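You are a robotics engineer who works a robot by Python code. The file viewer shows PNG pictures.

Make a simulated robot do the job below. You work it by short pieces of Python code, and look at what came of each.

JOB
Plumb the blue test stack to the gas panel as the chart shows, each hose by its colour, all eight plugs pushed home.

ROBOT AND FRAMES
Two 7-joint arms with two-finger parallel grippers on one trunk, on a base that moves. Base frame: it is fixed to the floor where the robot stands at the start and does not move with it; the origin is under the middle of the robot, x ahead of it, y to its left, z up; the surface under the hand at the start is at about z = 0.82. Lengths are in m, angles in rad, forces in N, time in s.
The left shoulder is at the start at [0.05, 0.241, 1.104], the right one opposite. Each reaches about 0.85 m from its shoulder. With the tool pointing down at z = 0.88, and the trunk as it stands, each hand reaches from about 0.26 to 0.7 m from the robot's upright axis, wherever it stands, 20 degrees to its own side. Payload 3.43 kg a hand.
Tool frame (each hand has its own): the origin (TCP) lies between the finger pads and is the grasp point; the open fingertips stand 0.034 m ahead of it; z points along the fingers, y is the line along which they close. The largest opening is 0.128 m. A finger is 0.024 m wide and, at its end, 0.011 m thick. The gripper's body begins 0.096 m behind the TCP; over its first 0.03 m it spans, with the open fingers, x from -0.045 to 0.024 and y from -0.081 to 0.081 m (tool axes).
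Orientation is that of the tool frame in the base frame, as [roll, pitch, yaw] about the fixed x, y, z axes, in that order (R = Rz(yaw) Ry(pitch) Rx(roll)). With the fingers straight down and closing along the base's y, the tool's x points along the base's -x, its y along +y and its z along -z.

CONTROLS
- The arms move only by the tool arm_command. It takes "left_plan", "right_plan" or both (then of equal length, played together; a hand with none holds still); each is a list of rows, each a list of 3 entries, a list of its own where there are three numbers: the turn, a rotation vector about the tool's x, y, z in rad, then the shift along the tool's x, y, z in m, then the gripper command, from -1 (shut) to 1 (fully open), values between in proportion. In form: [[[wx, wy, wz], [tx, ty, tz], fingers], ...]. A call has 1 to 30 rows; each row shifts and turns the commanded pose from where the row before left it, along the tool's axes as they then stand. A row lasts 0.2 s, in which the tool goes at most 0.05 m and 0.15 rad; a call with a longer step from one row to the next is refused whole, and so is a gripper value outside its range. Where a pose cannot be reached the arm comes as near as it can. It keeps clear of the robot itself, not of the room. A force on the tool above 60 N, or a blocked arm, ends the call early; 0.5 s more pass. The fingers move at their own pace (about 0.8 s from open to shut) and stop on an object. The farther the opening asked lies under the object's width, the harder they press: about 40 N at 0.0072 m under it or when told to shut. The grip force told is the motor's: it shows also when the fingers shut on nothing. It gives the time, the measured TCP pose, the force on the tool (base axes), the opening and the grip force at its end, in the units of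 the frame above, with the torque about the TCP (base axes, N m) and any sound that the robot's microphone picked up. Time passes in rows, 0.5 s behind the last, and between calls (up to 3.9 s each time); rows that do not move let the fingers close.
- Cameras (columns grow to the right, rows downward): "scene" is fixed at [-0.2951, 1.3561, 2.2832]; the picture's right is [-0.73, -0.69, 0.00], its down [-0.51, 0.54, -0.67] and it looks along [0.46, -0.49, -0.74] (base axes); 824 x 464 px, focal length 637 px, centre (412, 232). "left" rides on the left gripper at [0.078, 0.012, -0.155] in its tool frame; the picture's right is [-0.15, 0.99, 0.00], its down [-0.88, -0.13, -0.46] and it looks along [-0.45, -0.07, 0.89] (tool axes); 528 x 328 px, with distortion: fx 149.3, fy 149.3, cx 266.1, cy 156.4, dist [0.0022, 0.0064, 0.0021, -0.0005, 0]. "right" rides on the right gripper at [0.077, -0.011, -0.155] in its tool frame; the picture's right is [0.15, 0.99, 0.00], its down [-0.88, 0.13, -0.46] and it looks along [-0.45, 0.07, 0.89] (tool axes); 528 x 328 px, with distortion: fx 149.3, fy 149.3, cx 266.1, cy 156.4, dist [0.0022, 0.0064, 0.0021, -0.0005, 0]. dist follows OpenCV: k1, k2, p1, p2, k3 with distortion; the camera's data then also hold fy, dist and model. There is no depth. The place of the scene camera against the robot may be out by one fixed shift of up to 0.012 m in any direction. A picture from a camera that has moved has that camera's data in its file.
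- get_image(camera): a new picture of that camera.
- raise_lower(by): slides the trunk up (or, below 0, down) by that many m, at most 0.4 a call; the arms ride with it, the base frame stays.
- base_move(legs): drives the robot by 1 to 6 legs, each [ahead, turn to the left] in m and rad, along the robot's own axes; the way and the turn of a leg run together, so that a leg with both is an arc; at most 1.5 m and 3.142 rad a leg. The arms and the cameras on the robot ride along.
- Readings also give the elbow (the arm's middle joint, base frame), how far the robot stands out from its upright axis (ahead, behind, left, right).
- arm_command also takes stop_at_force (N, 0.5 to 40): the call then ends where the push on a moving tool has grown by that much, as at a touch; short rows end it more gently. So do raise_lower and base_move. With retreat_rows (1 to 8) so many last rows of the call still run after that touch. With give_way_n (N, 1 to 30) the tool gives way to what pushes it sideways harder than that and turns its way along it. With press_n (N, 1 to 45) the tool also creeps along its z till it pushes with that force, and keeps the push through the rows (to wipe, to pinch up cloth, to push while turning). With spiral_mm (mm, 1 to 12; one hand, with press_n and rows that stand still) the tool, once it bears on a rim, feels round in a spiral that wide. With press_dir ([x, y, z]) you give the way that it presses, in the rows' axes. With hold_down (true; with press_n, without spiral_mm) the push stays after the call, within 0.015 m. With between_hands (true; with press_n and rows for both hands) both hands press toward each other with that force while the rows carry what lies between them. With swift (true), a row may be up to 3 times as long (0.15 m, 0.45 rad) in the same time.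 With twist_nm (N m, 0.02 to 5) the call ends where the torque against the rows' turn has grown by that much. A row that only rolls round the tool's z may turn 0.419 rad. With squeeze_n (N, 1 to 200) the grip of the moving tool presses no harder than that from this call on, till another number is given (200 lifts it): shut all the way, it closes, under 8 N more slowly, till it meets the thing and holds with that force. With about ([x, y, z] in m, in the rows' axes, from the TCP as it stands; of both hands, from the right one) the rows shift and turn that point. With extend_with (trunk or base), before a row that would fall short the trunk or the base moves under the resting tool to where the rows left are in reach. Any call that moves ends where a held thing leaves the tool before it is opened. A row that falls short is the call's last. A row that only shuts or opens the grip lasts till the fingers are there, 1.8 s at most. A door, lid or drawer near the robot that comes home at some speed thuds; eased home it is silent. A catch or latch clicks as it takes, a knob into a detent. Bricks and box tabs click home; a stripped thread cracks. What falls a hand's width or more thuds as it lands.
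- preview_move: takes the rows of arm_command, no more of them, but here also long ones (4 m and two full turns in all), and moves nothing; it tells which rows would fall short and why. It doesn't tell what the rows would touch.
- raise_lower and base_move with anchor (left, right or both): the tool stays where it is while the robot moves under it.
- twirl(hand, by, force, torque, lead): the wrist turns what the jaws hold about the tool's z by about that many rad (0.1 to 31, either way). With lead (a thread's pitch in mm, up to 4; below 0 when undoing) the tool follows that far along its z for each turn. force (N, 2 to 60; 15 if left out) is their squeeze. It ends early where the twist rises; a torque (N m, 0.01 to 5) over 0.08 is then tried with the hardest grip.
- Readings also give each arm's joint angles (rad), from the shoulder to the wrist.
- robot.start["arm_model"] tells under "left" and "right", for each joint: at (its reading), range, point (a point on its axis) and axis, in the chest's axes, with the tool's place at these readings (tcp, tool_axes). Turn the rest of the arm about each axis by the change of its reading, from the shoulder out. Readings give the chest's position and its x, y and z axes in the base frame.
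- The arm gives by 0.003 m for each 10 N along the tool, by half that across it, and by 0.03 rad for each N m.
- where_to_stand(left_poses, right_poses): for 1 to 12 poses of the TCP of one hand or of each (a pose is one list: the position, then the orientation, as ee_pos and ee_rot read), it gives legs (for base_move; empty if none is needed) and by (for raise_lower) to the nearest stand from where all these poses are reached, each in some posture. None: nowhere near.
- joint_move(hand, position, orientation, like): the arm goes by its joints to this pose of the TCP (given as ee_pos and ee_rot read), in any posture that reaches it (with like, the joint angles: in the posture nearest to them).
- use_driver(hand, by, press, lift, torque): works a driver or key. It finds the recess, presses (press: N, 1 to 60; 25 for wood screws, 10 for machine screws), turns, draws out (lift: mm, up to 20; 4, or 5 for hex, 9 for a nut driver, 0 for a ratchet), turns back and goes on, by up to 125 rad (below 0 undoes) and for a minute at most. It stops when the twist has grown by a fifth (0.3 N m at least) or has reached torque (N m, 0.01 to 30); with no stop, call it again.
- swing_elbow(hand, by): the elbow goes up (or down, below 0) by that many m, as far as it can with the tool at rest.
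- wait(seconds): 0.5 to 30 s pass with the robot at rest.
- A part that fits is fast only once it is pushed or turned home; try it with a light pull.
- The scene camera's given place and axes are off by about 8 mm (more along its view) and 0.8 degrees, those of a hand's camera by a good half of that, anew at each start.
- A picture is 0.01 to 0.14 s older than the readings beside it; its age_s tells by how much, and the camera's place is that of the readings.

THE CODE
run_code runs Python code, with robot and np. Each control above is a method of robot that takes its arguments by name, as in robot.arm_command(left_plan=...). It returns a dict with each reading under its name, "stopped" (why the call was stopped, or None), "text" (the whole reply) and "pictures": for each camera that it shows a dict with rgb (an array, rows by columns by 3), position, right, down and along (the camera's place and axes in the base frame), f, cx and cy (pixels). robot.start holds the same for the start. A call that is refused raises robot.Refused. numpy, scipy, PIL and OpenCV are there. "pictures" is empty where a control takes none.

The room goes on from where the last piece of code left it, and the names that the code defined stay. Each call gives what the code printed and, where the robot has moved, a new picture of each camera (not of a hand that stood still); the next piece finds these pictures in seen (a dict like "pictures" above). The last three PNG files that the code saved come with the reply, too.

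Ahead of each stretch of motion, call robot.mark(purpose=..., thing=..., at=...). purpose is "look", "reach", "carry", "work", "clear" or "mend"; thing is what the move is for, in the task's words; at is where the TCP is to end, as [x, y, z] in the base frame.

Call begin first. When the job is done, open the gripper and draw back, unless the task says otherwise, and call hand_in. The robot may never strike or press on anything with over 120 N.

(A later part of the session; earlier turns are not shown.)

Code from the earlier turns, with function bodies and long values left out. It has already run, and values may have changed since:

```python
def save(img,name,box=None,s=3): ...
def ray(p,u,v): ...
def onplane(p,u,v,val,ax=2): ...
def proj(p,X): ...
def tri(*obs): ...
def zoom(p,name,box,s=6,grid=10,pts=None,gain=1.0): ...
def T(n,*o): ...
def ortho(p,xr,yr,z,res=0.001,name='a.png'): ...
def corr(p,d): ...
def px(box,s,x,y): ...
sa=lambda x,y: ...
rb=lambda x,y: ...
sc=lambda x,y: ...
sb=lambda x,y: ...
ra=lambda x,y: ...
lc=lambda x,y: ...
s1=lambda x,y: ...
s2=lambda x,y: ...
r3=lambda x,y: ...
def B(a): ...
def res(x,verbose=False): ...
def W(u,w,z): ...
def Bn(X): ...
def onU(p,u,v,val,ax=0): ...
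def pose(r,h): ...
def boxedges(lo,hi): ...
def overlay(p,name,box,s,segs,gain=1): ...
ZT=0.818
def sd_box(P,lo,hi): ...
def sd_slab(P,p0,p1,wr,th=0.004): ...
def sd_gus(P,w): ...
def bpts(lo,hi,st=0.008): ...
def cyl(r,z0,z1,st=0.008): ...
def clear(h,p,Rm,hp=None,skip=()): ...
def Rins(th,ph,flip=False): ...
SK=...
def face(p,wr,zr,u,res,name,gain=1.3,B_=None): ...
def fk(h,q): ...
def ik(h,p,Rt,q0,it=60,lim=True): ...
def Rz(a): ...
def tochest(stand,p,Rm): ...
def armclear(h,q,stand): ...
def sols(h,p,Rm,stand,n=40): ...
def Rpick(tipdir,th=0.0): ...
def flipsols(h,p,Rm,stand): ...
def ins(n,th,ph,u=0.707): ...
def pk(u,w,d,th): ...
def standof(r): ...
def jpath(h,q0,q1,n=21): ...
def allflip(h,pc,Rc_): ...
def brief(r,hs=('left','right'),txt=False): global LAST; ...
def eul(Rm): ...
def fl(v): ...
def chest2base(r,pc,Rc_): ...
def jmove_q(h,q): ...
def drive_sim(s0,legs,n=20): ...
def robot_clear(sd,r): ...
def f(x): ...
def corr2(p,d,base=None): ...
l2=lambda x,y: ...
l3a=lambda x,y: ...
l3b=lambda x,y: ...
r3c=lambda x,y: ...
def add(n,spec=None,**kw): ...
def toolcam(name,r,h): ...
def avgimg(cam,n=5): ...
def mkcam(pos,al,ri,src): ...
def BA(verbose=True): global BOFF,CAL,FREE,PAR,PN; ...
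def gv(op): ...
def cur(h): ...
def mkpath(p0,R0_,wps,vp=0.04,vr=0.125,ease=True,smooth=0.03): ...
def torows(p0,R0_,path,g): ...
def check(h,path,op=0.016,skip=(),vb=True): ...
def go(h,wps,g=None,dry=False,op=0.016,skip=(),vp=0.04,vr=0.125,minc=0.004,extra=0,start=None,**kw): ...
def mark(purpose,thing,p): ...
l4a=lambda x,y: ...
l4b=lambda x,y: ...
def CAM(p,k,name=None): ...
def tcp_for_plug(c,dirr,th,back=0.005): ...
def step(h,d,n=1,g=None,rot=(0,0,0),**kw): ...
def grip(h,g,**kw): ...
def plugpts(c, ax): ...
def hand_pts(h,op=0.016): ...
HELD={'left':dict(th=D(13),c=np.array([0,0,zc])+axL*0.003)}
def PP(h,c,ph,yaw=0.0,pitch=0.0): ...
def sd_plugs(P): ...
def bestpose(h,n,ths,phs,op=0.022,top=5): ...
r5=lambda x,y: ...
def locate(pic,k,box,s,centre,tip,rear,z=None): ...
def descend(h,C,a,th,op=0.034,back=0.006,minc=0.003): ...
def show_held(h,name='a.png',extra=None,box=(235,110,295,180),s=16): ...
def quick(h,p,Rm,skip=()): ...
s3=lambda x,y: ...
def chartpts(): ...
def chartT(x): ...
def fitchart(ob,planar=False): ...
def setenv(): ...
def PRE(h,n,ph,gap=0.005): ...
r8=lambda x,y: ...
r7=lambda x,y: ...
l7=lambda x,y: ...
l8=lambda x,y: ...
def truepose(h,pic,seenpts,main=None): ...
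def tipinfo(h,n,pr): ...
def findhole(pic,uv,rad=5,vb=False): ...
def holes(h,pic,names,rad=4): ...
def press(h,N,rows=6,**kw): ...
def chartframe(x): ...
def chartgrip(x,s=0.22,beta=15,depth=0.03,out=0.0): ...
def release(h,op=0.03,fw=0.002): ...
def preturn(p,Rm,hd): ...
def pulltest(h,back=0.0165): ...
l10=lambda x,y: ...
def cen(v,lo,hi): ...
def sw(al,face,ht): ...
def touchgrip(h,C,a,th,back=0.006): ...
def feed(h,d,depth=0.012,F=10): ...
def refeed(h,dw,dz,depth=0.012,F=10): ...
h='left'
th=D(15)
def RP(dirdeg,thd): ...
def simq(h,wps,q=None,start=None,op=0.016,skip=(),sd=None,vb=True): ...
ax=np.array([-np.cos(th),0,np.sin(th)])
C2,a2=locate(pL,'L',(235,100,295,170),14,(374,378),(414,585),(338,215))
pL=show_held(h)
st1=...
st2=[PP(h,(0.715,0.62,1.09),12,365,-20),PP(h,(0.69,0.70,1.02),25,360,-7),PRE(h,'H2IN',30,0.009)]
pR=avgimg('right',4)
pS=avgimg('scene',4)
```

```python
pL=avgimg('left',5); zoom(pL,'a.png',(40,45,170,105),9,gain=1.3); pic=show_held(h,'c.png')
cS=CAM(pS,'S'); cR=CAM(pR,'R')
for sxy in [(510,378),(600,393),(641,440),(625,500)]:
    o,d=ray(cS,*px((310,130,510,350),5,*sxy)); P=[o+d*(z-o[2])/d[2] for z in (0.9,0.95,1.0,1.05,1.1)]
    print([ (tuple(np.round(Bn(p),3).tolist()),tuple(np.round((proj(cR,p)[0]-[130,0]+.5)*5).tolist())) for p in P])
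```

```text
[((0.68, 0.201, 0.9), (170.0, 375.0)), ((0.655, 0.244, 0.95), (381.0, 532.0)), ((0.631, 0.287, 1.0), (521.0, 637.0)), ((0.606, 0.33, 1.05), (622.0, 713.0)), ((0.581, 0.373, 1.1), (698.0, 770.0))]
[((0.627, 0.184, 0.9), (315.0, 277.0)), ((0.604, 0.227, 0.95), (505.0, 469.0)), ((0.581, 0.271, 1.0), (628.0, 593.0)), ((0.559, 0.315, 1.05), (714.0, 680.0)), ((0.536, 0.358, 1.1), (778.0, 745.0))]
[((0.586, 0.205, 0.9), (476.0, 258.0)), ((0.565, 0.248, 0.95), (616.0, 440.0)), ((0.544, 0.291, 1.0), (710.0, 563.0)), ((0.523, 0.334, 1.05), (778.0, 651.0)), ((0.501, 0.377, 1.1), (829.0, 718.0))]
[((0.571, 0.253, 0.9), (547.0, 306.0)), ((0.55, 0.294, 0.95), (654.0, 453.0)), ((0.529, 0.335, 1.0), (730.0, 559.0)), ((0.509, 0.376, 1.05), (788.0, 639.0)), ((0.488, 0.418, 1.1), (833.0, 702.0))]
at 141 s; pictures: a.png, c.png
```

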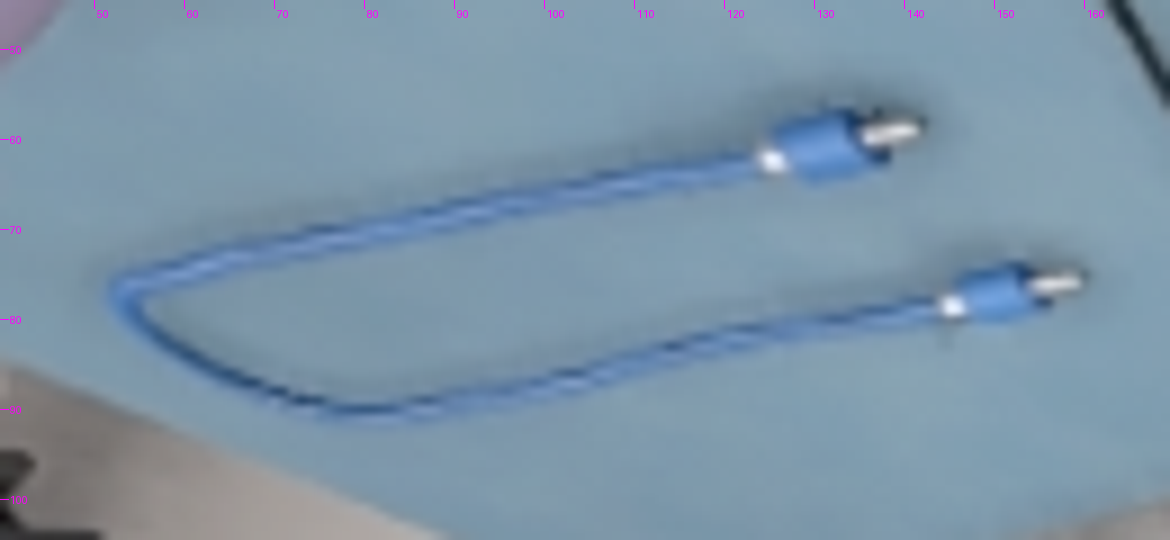

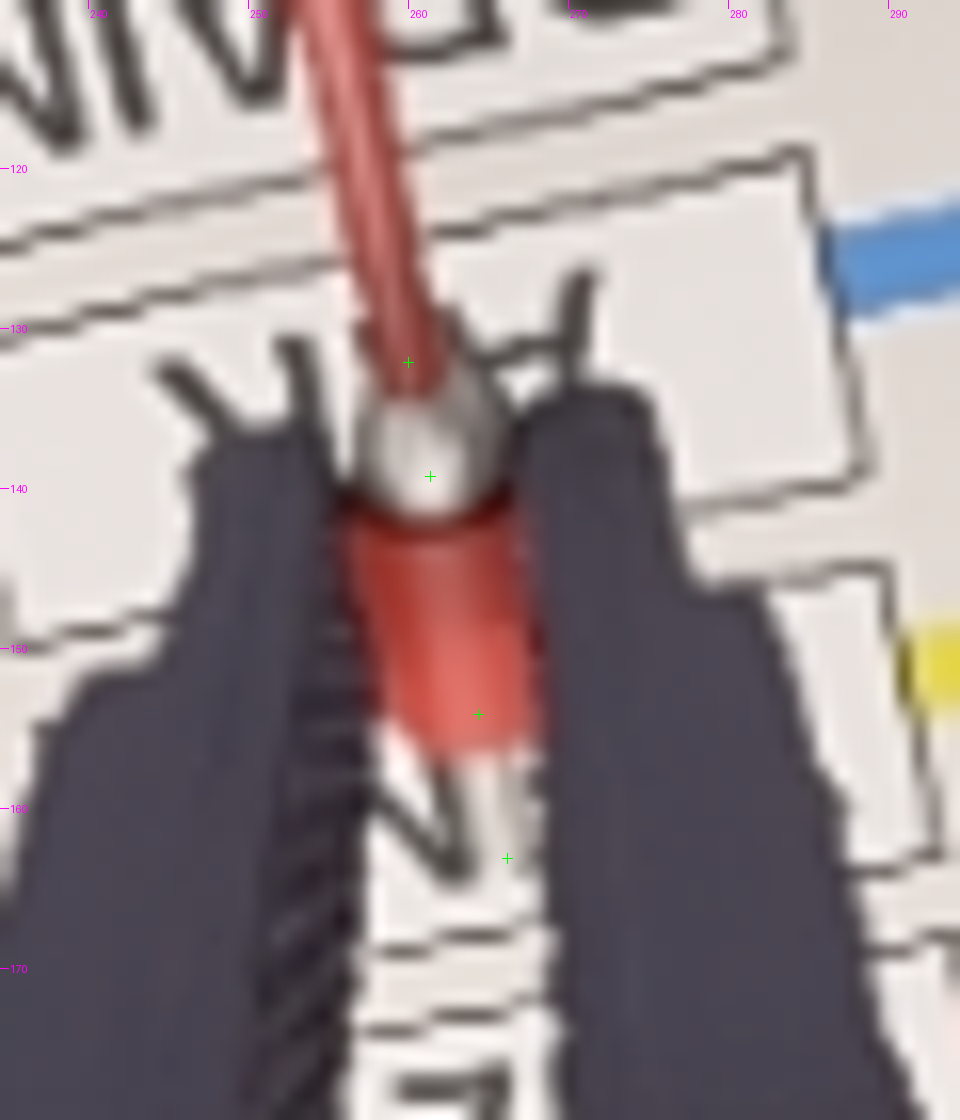

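```python
cL=CAM(pL,'L'); bx=(40,45,170,105)
P=np.array([onU(cL,*px(bx,9,*q),ZT+.004,2) for q in [(755,163),(600,190),(400,227),(230,258),(150,280),(122,295),(150,330),(220,375),(300,402),(370,412),(450,403),(570,382),(750,336),(935,308)]])
print(np.round(P[:,:2],3).tolist(), np.linalg.norm(np.diff(P,axis=0),axis=1).sum())
eye=np.array([0.585,0.378,0.955])
st1b=[PP(h,(0.79,0.36,1.245),0,355,-42),PP(h,(0.795,0.46,1.24),0,368,-42),PP(h,(0.76,0.57,1.19),5,372,-35)]
st2=[PP(h,(0.72,0.66,1.10),15,367,-22),PP(h,(0.69,0.70,1.02),25,360,-7),PRE(h,'H2IN',30,0.009)]
for p,Rm in st1b+st2:
    re=p+Rm@plugpts(HELD[h]['c'],ax)[3]; print(np.round(re,3),round(np.linalg.norm(re-eye)+0.13,3))
q=simq(h,st1b+st2,skip=[('fing','table'),('fing','socks')])
```

```text
[[0.773, -0.011], [0.765, -0.062], [0.756, -0.13], [0.748, -0.187], [0.746, -0.218], [0.747, -0.233], [0.758, -0.246], [0.776, -0.254], [0.791, -0.25], [0.802, -0.237], [0.808, -0.209], [0.815, -0.162], [0.821, -0.086], [0.833, -0.018]] 0.5149553650969275
[0.772 0.362 1.229] 0.462
[0.777 0.458 1.224] 0.47
[0.741 0.566 1.176] 0.459
[0.698 0.657 1.091] 0.461
[0.666 0.7   1.017] 0.468
[0.671 0.701 0.946] 0.465
[0.76  0.363 1.258] hand (0.051, 'fing', 'pchart') arm (0.139, 'gusR') err 0.0 q [ 2.02  0.25 -1.53  1.43  1.06 -1.4   1.21] el [0.47 0.66 1.32]
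[0.766 0.456 1.253] hand (0.044, 'fing', 'pchart') arm (0.13, 'gusR') err 0.0 q [ 2.04  0.39 -1.57  1.53  1.03 -1.52  1.32] el [0.46 0.7  1.32]
[0.732 0.567 1.206] hand (0.045, 'fing', 'pchart') arm (0.137, 'gusR') err 0.0 q [ 1.99  0.78 -1.54  1.82  1.12 -1.49  1.29] el [0.42 0.81 1.28]
[0.696 0.665 1.121] hand (0.04, 'fing', 'pchart') arm (0.111, 'gusL') err 0.0 q [ 1.83  1.22 -1.5   1.9   1.43 -1.22  0.9 ] el [0.33 0.9  1.22]
[0.673 0.712 1.045] hand (0.028, 'fing', 'house') arm (0.108, 'gusL') err 0.0 q [ 1.69  1.32 -1.53  1.65  1.86 -1.19  0.41] el [0.31 0.91 1.2 ]
[0.681 0.716 0.971] hand (0.027, 'body', 'chart') arm (0.079, 'chart') err 0.0 q [ 1.54  1.25 -1.59  1.48  2.01 -1.13  0.26] el [0.33 0.9  1.18]
at 141 s; pictures: none, as the robot has not moved
```

```python
r=go(h,st1b[:1],vp=0.025,vr=0.1)
pR=avgimg('right',4); zoom(pR,'r.png',(130,0,350,200),5,gain=1.4); pS=avgimg('scene',4); zoom(pS,'a.png',(310,130,510,350),5,gain=1.2)
```

```text
n 5 hand (0.0512, 'fing', 'pchart', 4) arm (0.139, 'gusR', 4) ikerr 0.0002 q [ 2.02  0.25 -1.53  1.43  1.06 -1.4   1.21] el [0.47 0.66 1.32]
| left joints allow a turn about the tool's z of: [4.189, -2.618]
t 142.7 stand [ 0.1238  0.3837 -0.071   1.1863]
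left p [0.7597 0.3627 1.257 ] F [-0.  -0.2  0.5] M [ 0.01 -0.01  0.01] w 0.0141 g 40.3 q [ 2.01  0.26 -1.52  1.44  1.05 -1.4   1.21] el [0.472 0.662 1.318]
err [-0.8  0.1 -0.6] mm [-0.27 -0.04 -0.25] deg
at 143 s; pictures: scene, left, r.png, a.png
```

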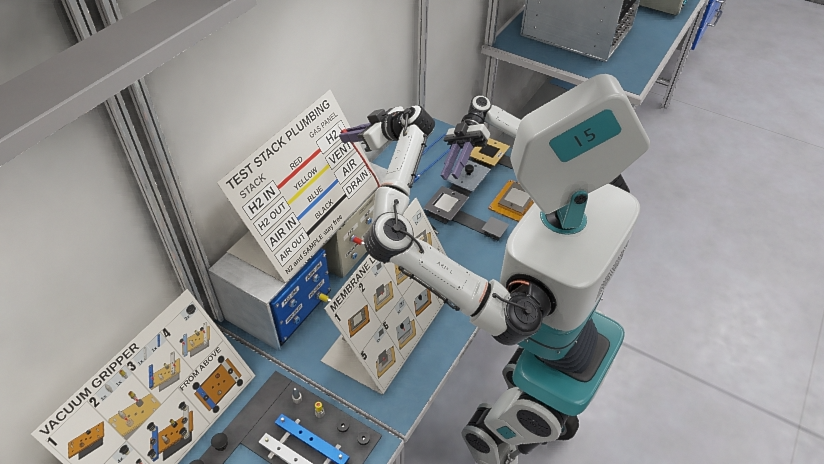

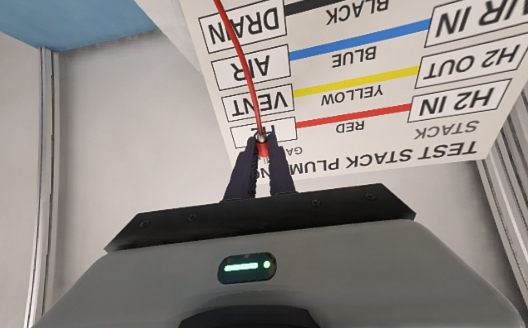

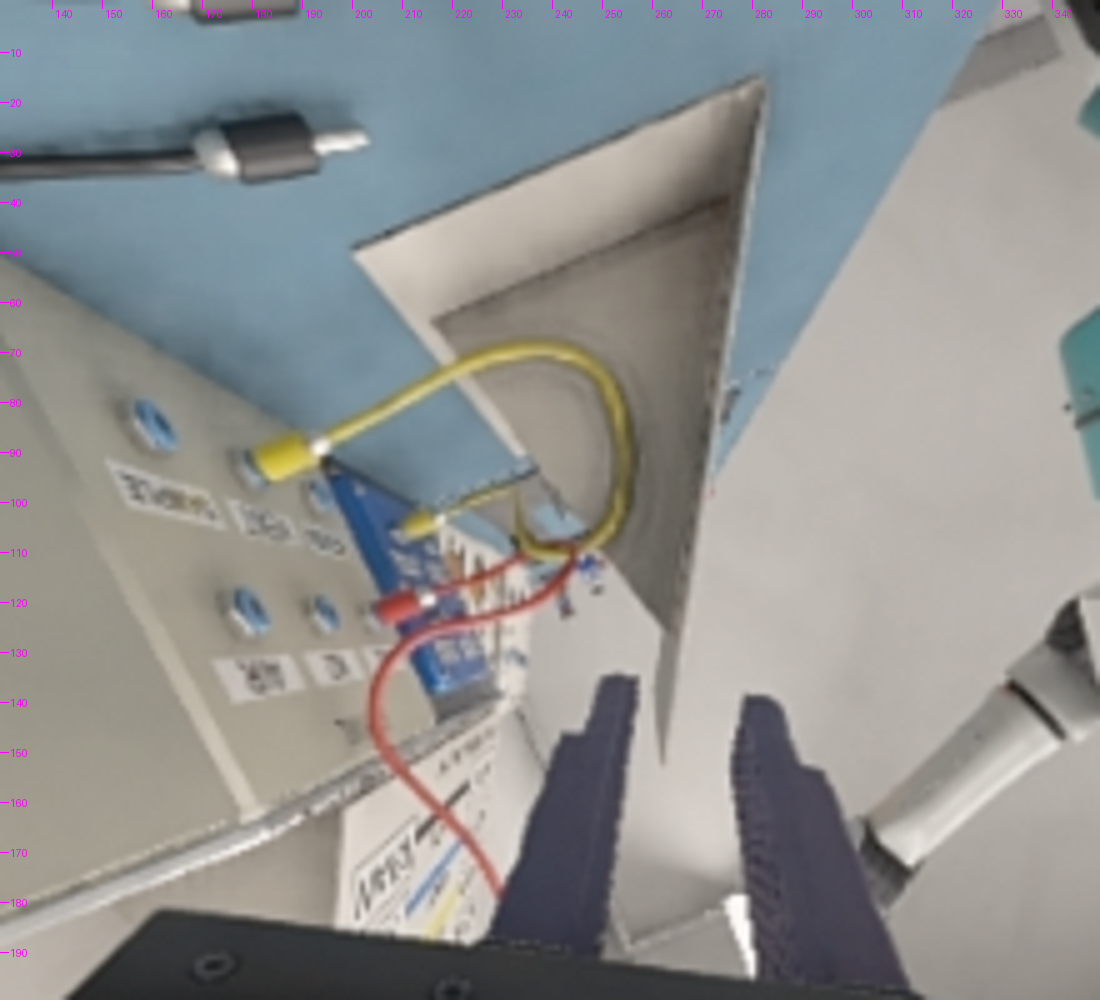

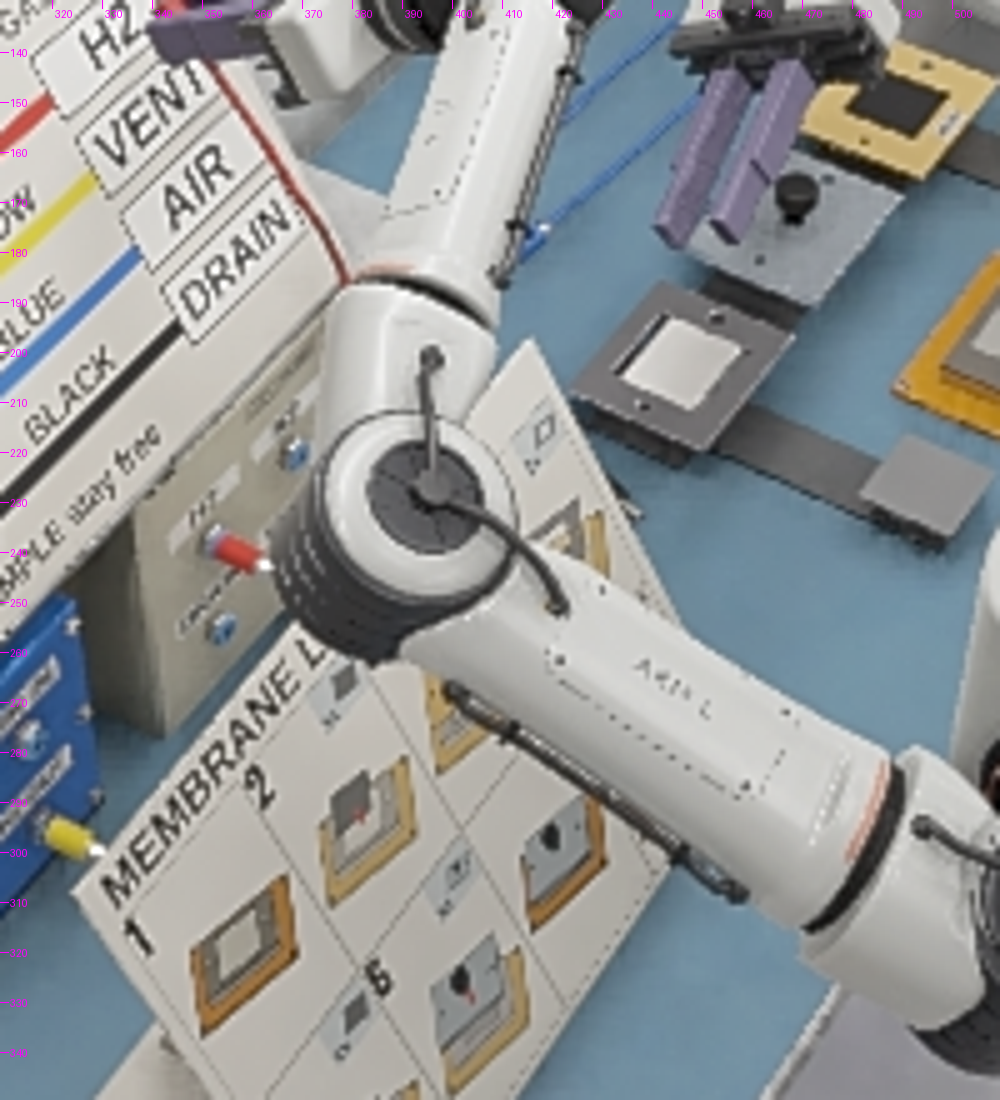

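```python
r=go(h,[PP(h,(0.785,0.46,1.23),0,366,-40),PP(h,(0.755,0.57,1.18),5,370,-33),PP(h,(0.715,0.66,1.09),15,366,-20)],vp=0.03,vr=0.1)
pR=avgimg('right',4); zoom(pR,'r.png',(130,0,350,200),5,gain=1.4); pS=avgimg('scene',4); zoom(pS,'a.png',(290,170,490,390),5,gain=1.2)
```

```text
n 13 hand (0.0396, 'fing', 'pchart', 12) arm (0.107, 'gusL', 11) ikerr 0.0001 q [ 1.81  1.22 -1.49  1.89  1.46 -1.23  0.87] el [0.33 0.9  1.22]
| left joints allow a turn about the tool's z of: [3.84, -2.094]
t 145.9 stand [ 0.126   0.384  -0.071   1.1843]
left p [0.6918 0.6658 1.1125] F [ 0.4 -0.4 -0.3] M [-0.   -0.02  0.01] w 0.0141 g 39.8 q [ 1.83  1.22 -1.51  1.89  1.47 -1.24  0.87] el [0.331 0.896 1.219]
err [-0.1  0.7  0.7] mm [0.25 0.15 0.05] deg
at 146 s; pictures: scene, left, r.png, a.png
```

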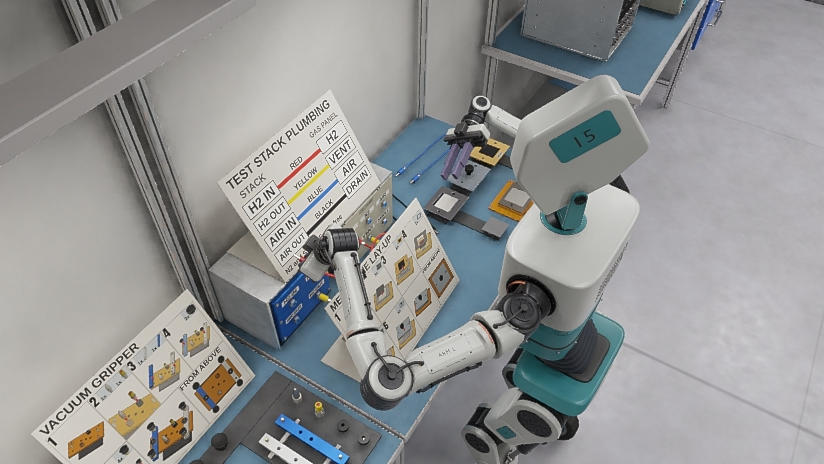

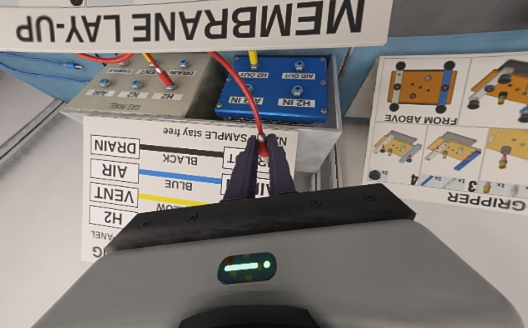

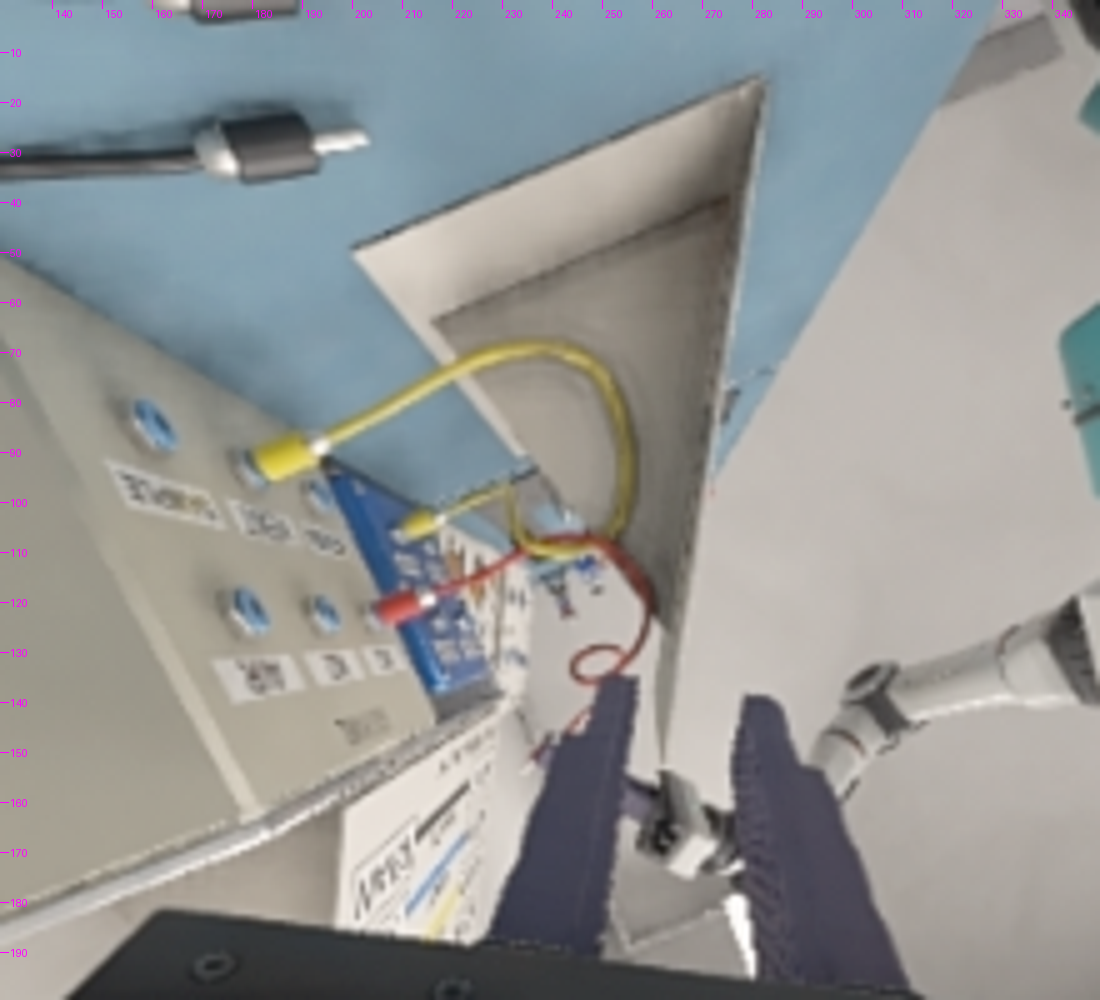

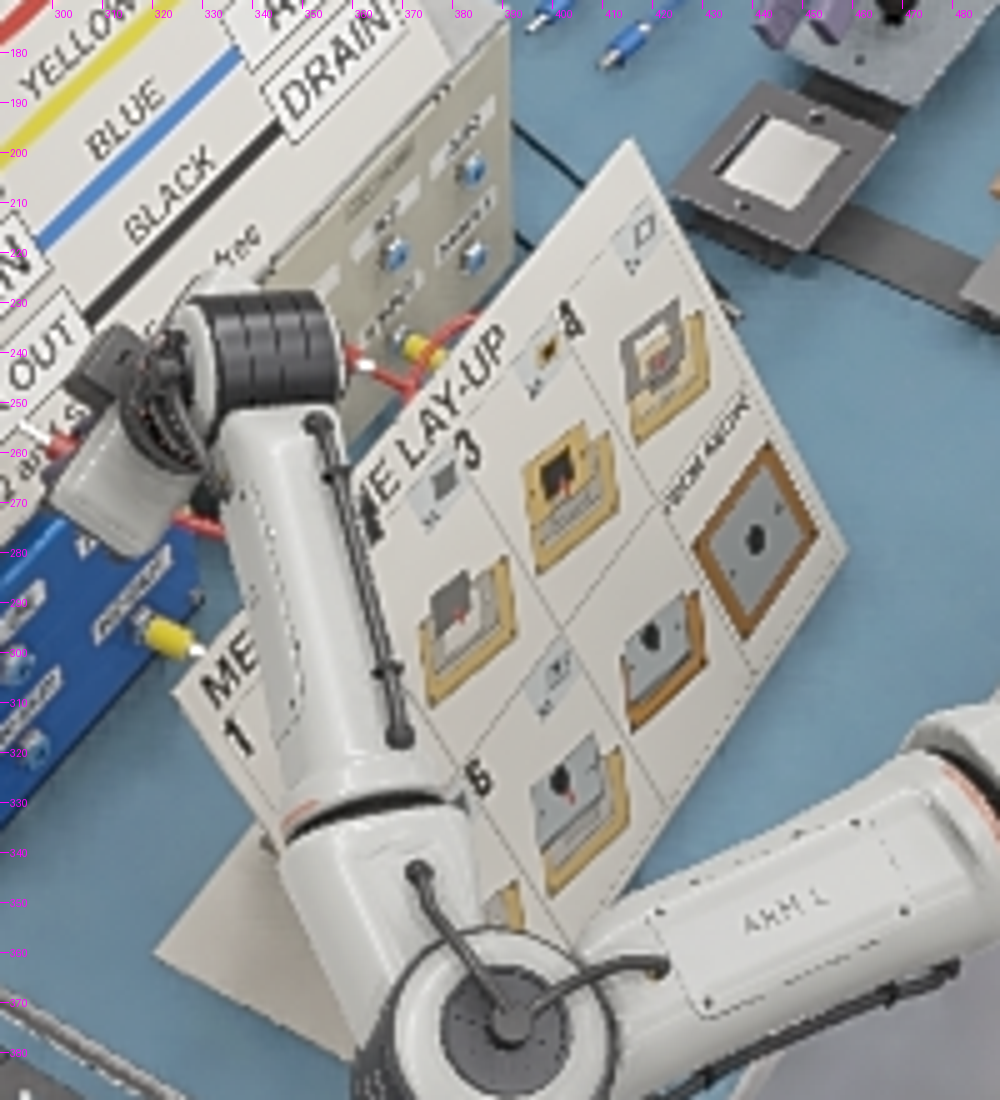

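```python
r=go(h,[PP(h,(0.69,0.695,1.02),25,360,-7),PRE(h,'H2IN',30,0.009)],vp=0.025,vr=0.09)
pR=avgimg('right',4); zoom(pR,'r.png',(130,0,350,200),5,gain=1.4)
pL=show_held(h,'a.png',extra=[SK['H2IN']],box=(235,125,295,195)); save(pL['rgb'],'l.png',None,3)
hs=holes(h,pL,['H2IN','AIRIN','SL','N2','AIR','DRAIN']); print(hs)
cL=CAM(pL,'L'); print({n:np.round(np.array(hs[n])-proj(cL,W(*SK[n]))[0],1) for n in hs})
```

```text
n 8 hand (0.0265, 'body', 'chart', 5) arm (0.079, 'chart', 7) ikerr 0.0 q [ 1.55  1.26 -1.59  1.49  2.   -1.13  0.27] el [0.33 0.9  1.18]
| left joints allow a turn about the tool's z of: [3.316, -2.793]
t 147.8 stand [ 0.1245  0.3851 -0.071   1.1885]
left p [0.6823 0.7164 0.971 ] F [ 0.1 -0.   0. ] M [ 0.02 -0.02  0.01] w 0.0141 g 40.8 q [ 1.5   1.25 -1.54  1.48  1.99 -1.13  0.26] el [0.332 0.903 1.183]
err [ 0.8  0.4 -0.3] mm [-0.1  -0.07 -0.  ] deg
{'H2IN': (np.float64(266.12), np.float64(167.75012987012988)), 'AIRIN': (np.float64(218.29314830875975), np.float64(153.47875108412836)), 'SL': (np.float64(284.4195492662474), np.float64(139.27620545073376)), 'N2': (np.float64(145.82771535580525), np.float64(130.75655430711612)), 'AIR': (np.float64(124.2972972972973), np.float64(124.78378378378379)), 'DRAIN': (np.float64(191.41666666666666), np.float64(123.4702380952381))}
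{'H2IN': array([-0.5,  1.7]), 'AIRIN': array([-1.3,  0.6]), 'SL': array([-0.8,  1.6]), 'N2': array([2.6, 0.6]), 'AIR': array([-2.5, -1. ]), 'DRAIN': array([2.4, 4.8])}
at 149 s; pictures: scene, left, r.png, a.png, l.png
```

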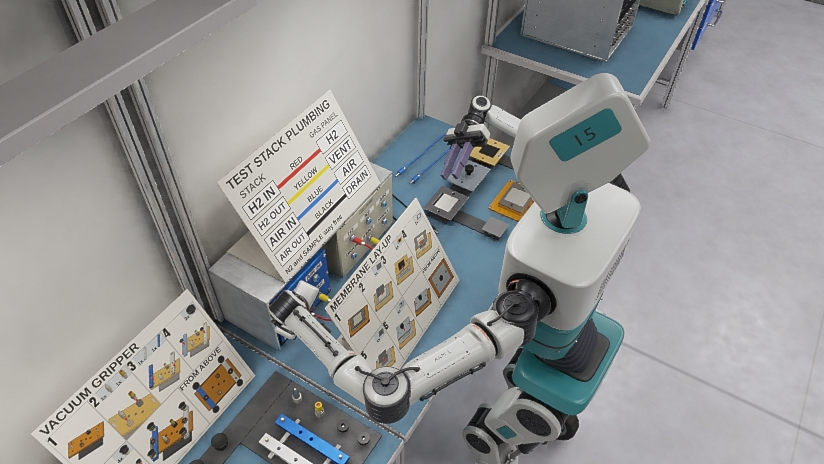

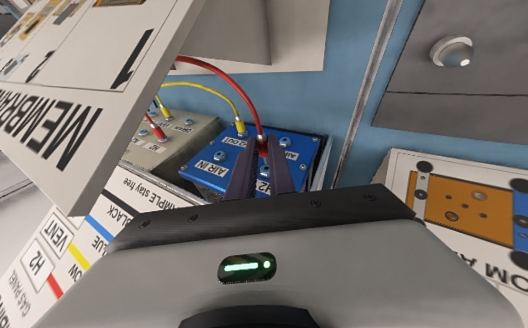

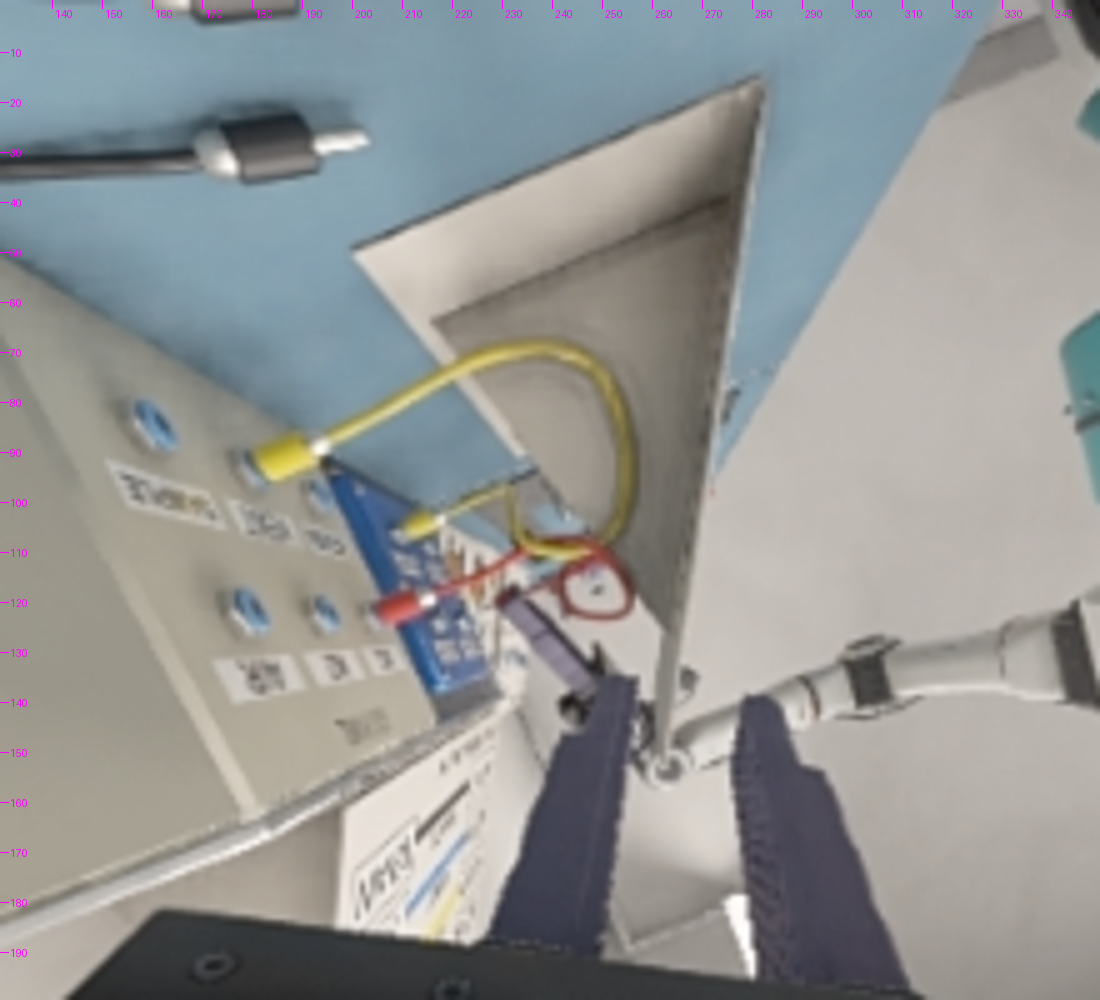

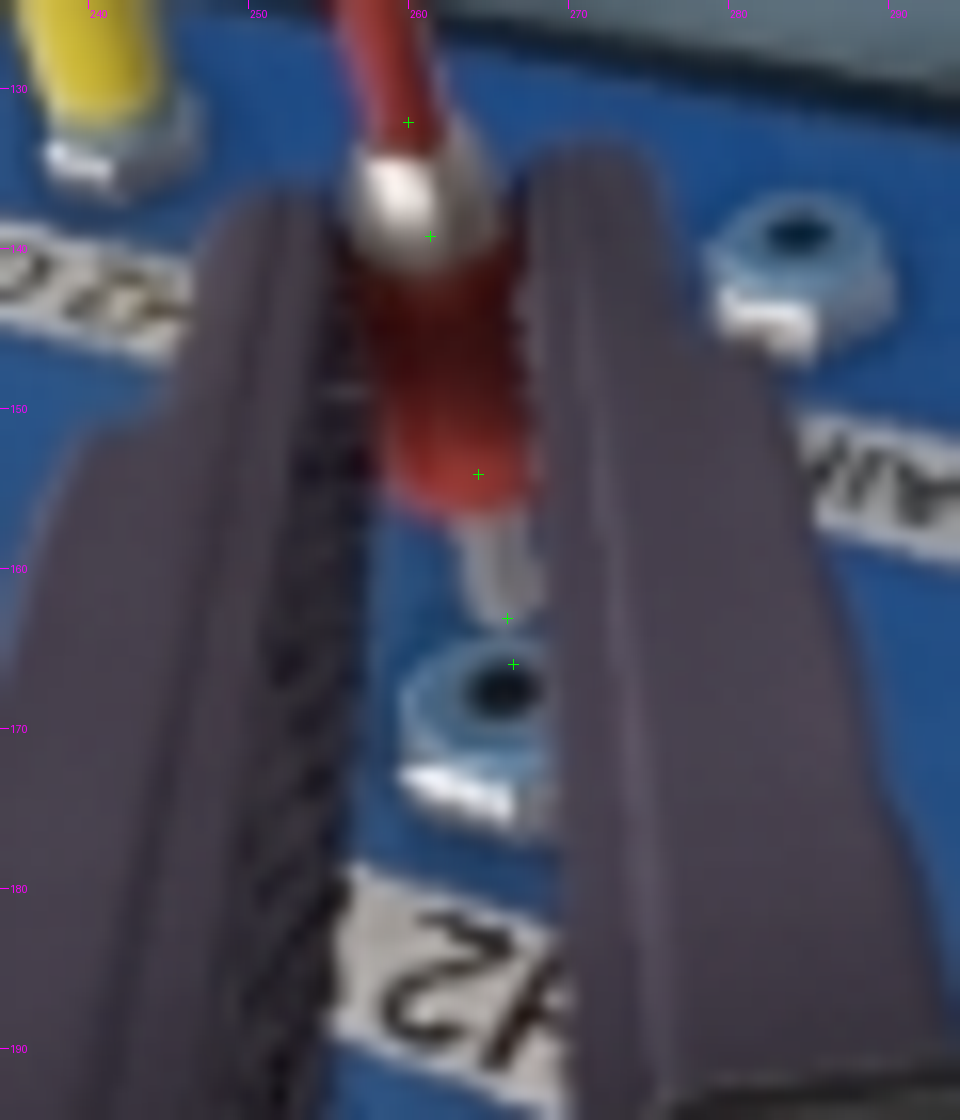

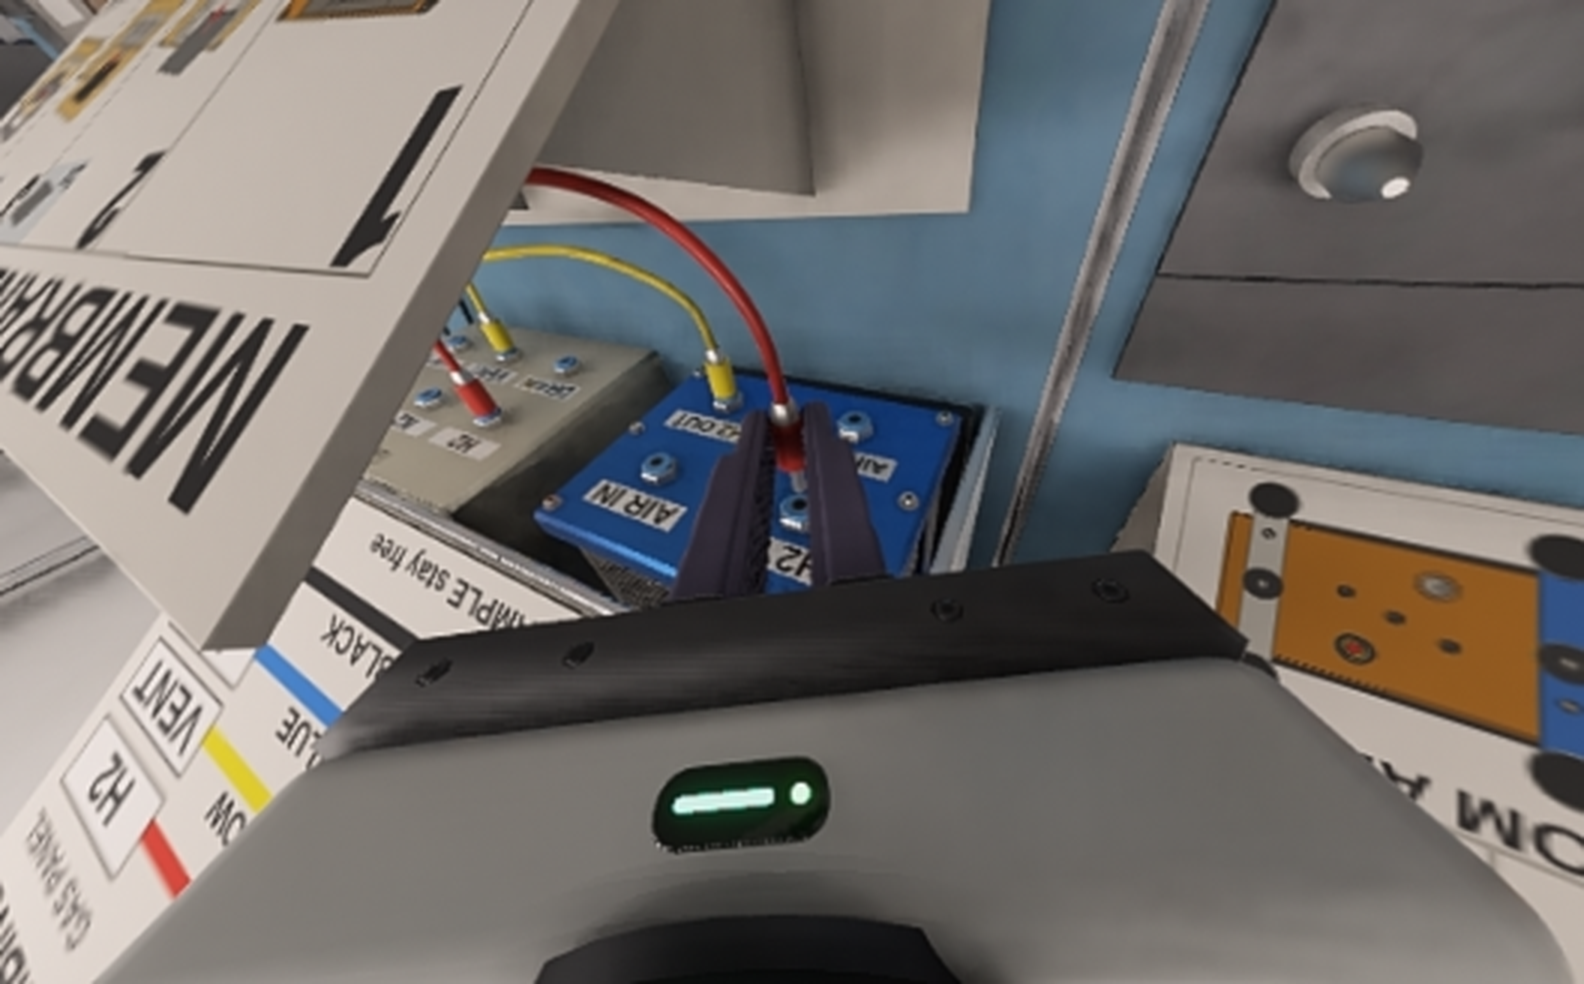

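```python
zoom(pL,'a.png',(130,105,230,165),11,gain=1.3,pts=[proj(cL,W(*SK[n]))[0] for n in ('N2','DRAIN','AIRIN','SAMPLE')])
hs2={n:hs[n] for n in ('AIRIN','SL')}; hs2['H2IN']=px((235,125,295,195),16,504,690)
tp=truepose(h,pL,hs2,'H2IN'); d=tipinfo(h,'H2IN',tp); d2=tipinfo(h,'H2IN',cur(h))
```

```text
cam corr [ 0.6 -1.9  0.8  1.5  1.6 -0.9] res [ 1.1  1.4  0.5 -0.6 -0.3 -0.4]
socket-tip mm [ 8.2 -0.8  1.8] axis [ 1.     0.003 -0.002]
socket-tip mm [ 8.1 -0.3  0.3] axis [ 1.    -0.     0.001]
at 149 s; pictures: a.png
```

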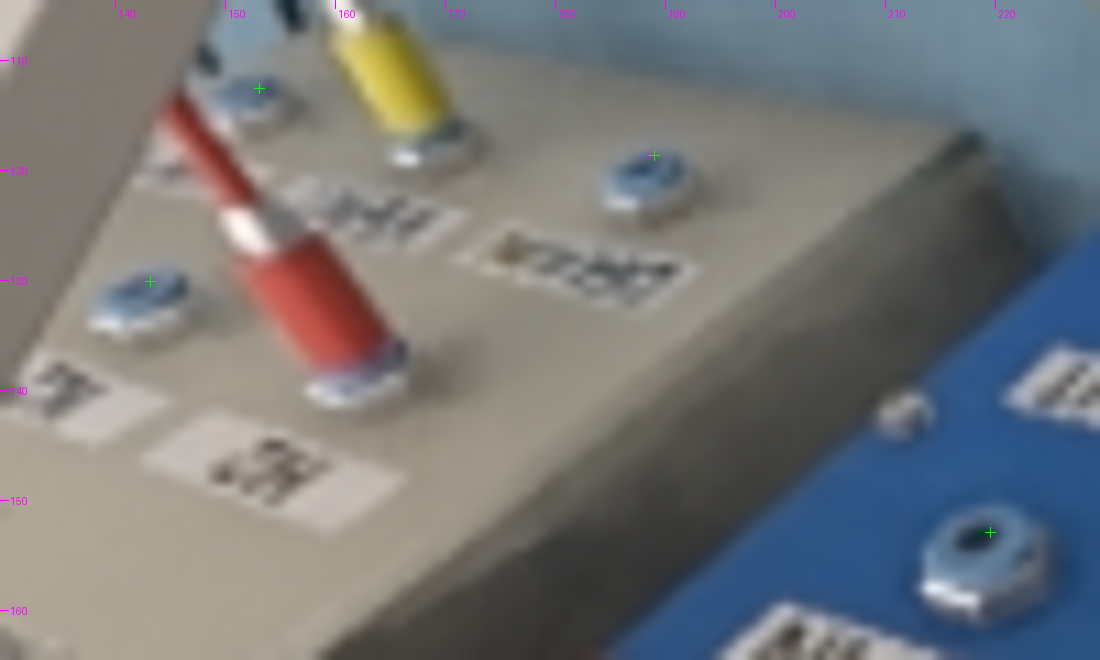

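```python
mark('work','red hose plug into stack H2 IN',PRE(h,'H2IN',30,-0.018)[0])
pin0=cur(h)[0]+[0.0088,0,0]
r=feed(h,(0.0088,-0.0005,0.0023),F=11)
pL=show_held(h,'a.png',box=(235,125,295,195))
```

```text
| left joints allow a turn about the tool's z of: [3.142, -2.793]
t 150.9 stand [ 0.1241  0.385  -0.071   1.1885]
left p [0.7018 0.7142 0.9731] F [-3.1 -1.1 -0.3] M [-0.    0.09 -0.03] w 0.0141 g 40.3 q [ 1.5   1.18 -1.53  1.38  2.   -1.16  0.24] el [0.347 0.891 1.18 ]
went [19.5 -2.2  2.1] depth 10.7
at 151 s; pictures: scene, left, a.png
```

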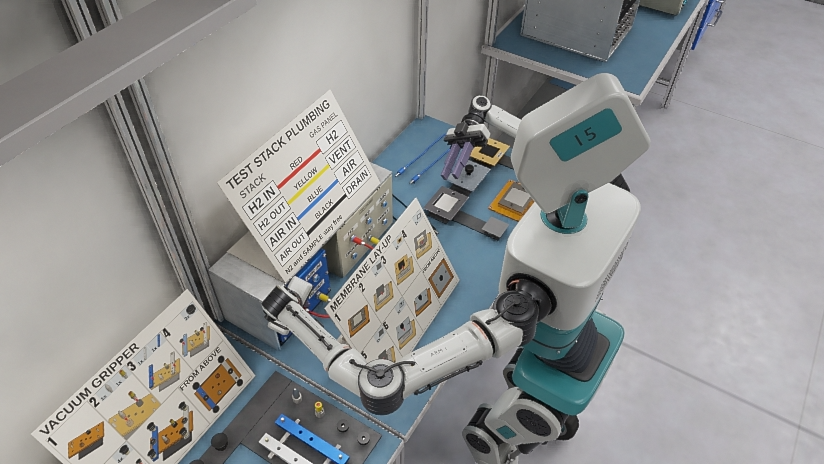

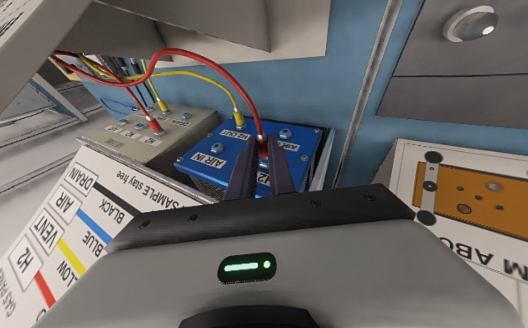

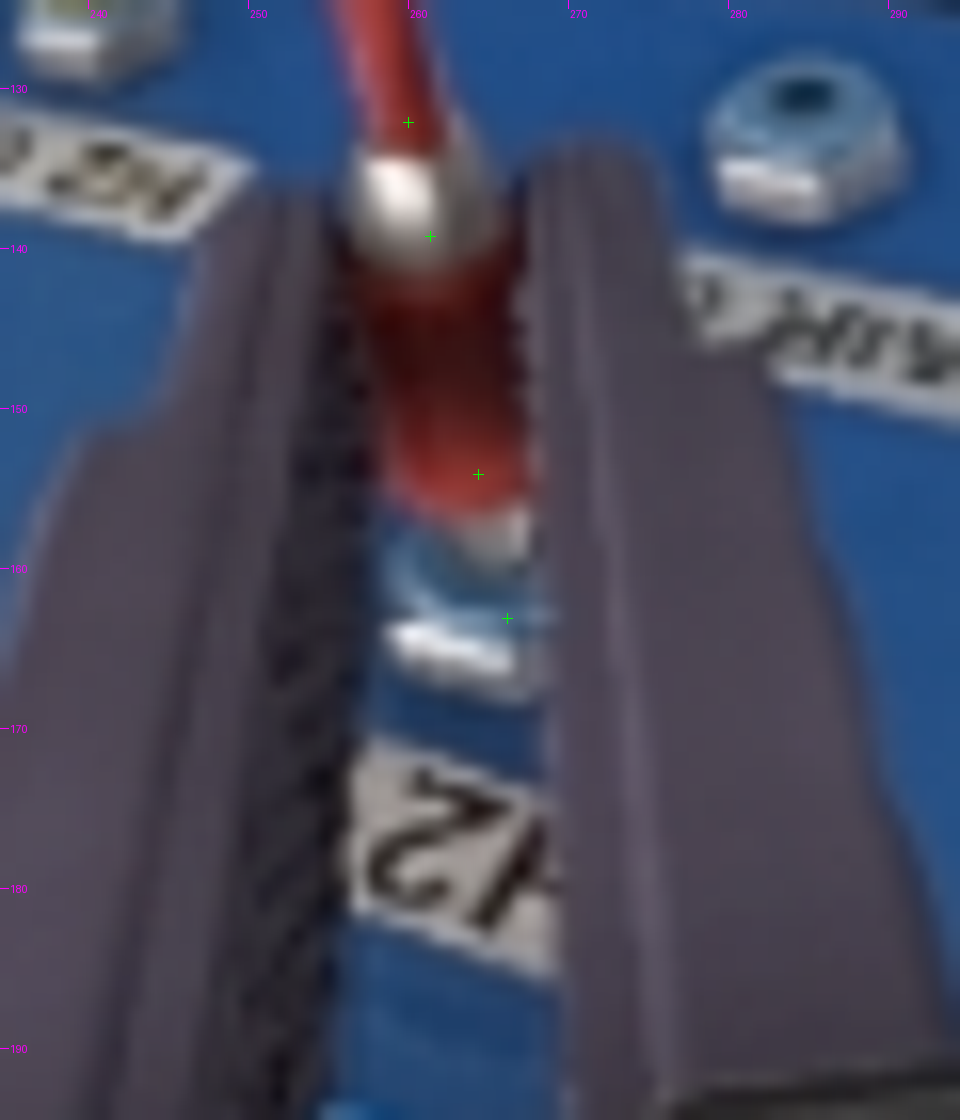

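```python
r=press(h,28); print('total',np.round((cur(h)[0]-pin0)*1000,1))
if 'snap' in r['text']:
    r=pulltest(h)
pL=show_held(h,'a.png',box=(235,125,295,195)); save(pL['rgb'],'l.png',None,3)
```

```text
| left joints allow a turn about the tool's z of: [3.142, -2.793]
| heard: snap
t 152.3 stand [ 0.1218  0.3838 -0.071   1.1887]
left p [0.7116 0.7152 0.9738] F [-23.   -0.6   1.9] M [-0.02  0.26 -0.31] w 0.0141 g 40.0 q [ 1.5   1.12 -1.52  1.29  2.01 -1.2   0.2 ] el [0.364 0.881 1.177]
went [9.8 1.  0.7]
total [20.5 -1.2  2.8]
| left joints allow a turn about the tool's z of: [3.142, -2.793]
t 153.4 stand [ 0.1262  0.3847 -0.071   1.1897]
left p [0.7097 0.7155 0.9727] F [ 6.1 -2.1 -1.4] M [-0.03 -0.03 -0.03] w 0.0141 g 40.1 q [ 1.49  1.16 -1.52  1.36  1.99 -1.16  0.23] el [0.352 0.887 1.178]
went [-1.9  0.3 -1.1]
at 153 s; pictures: scene, left, a.png, l.png
```

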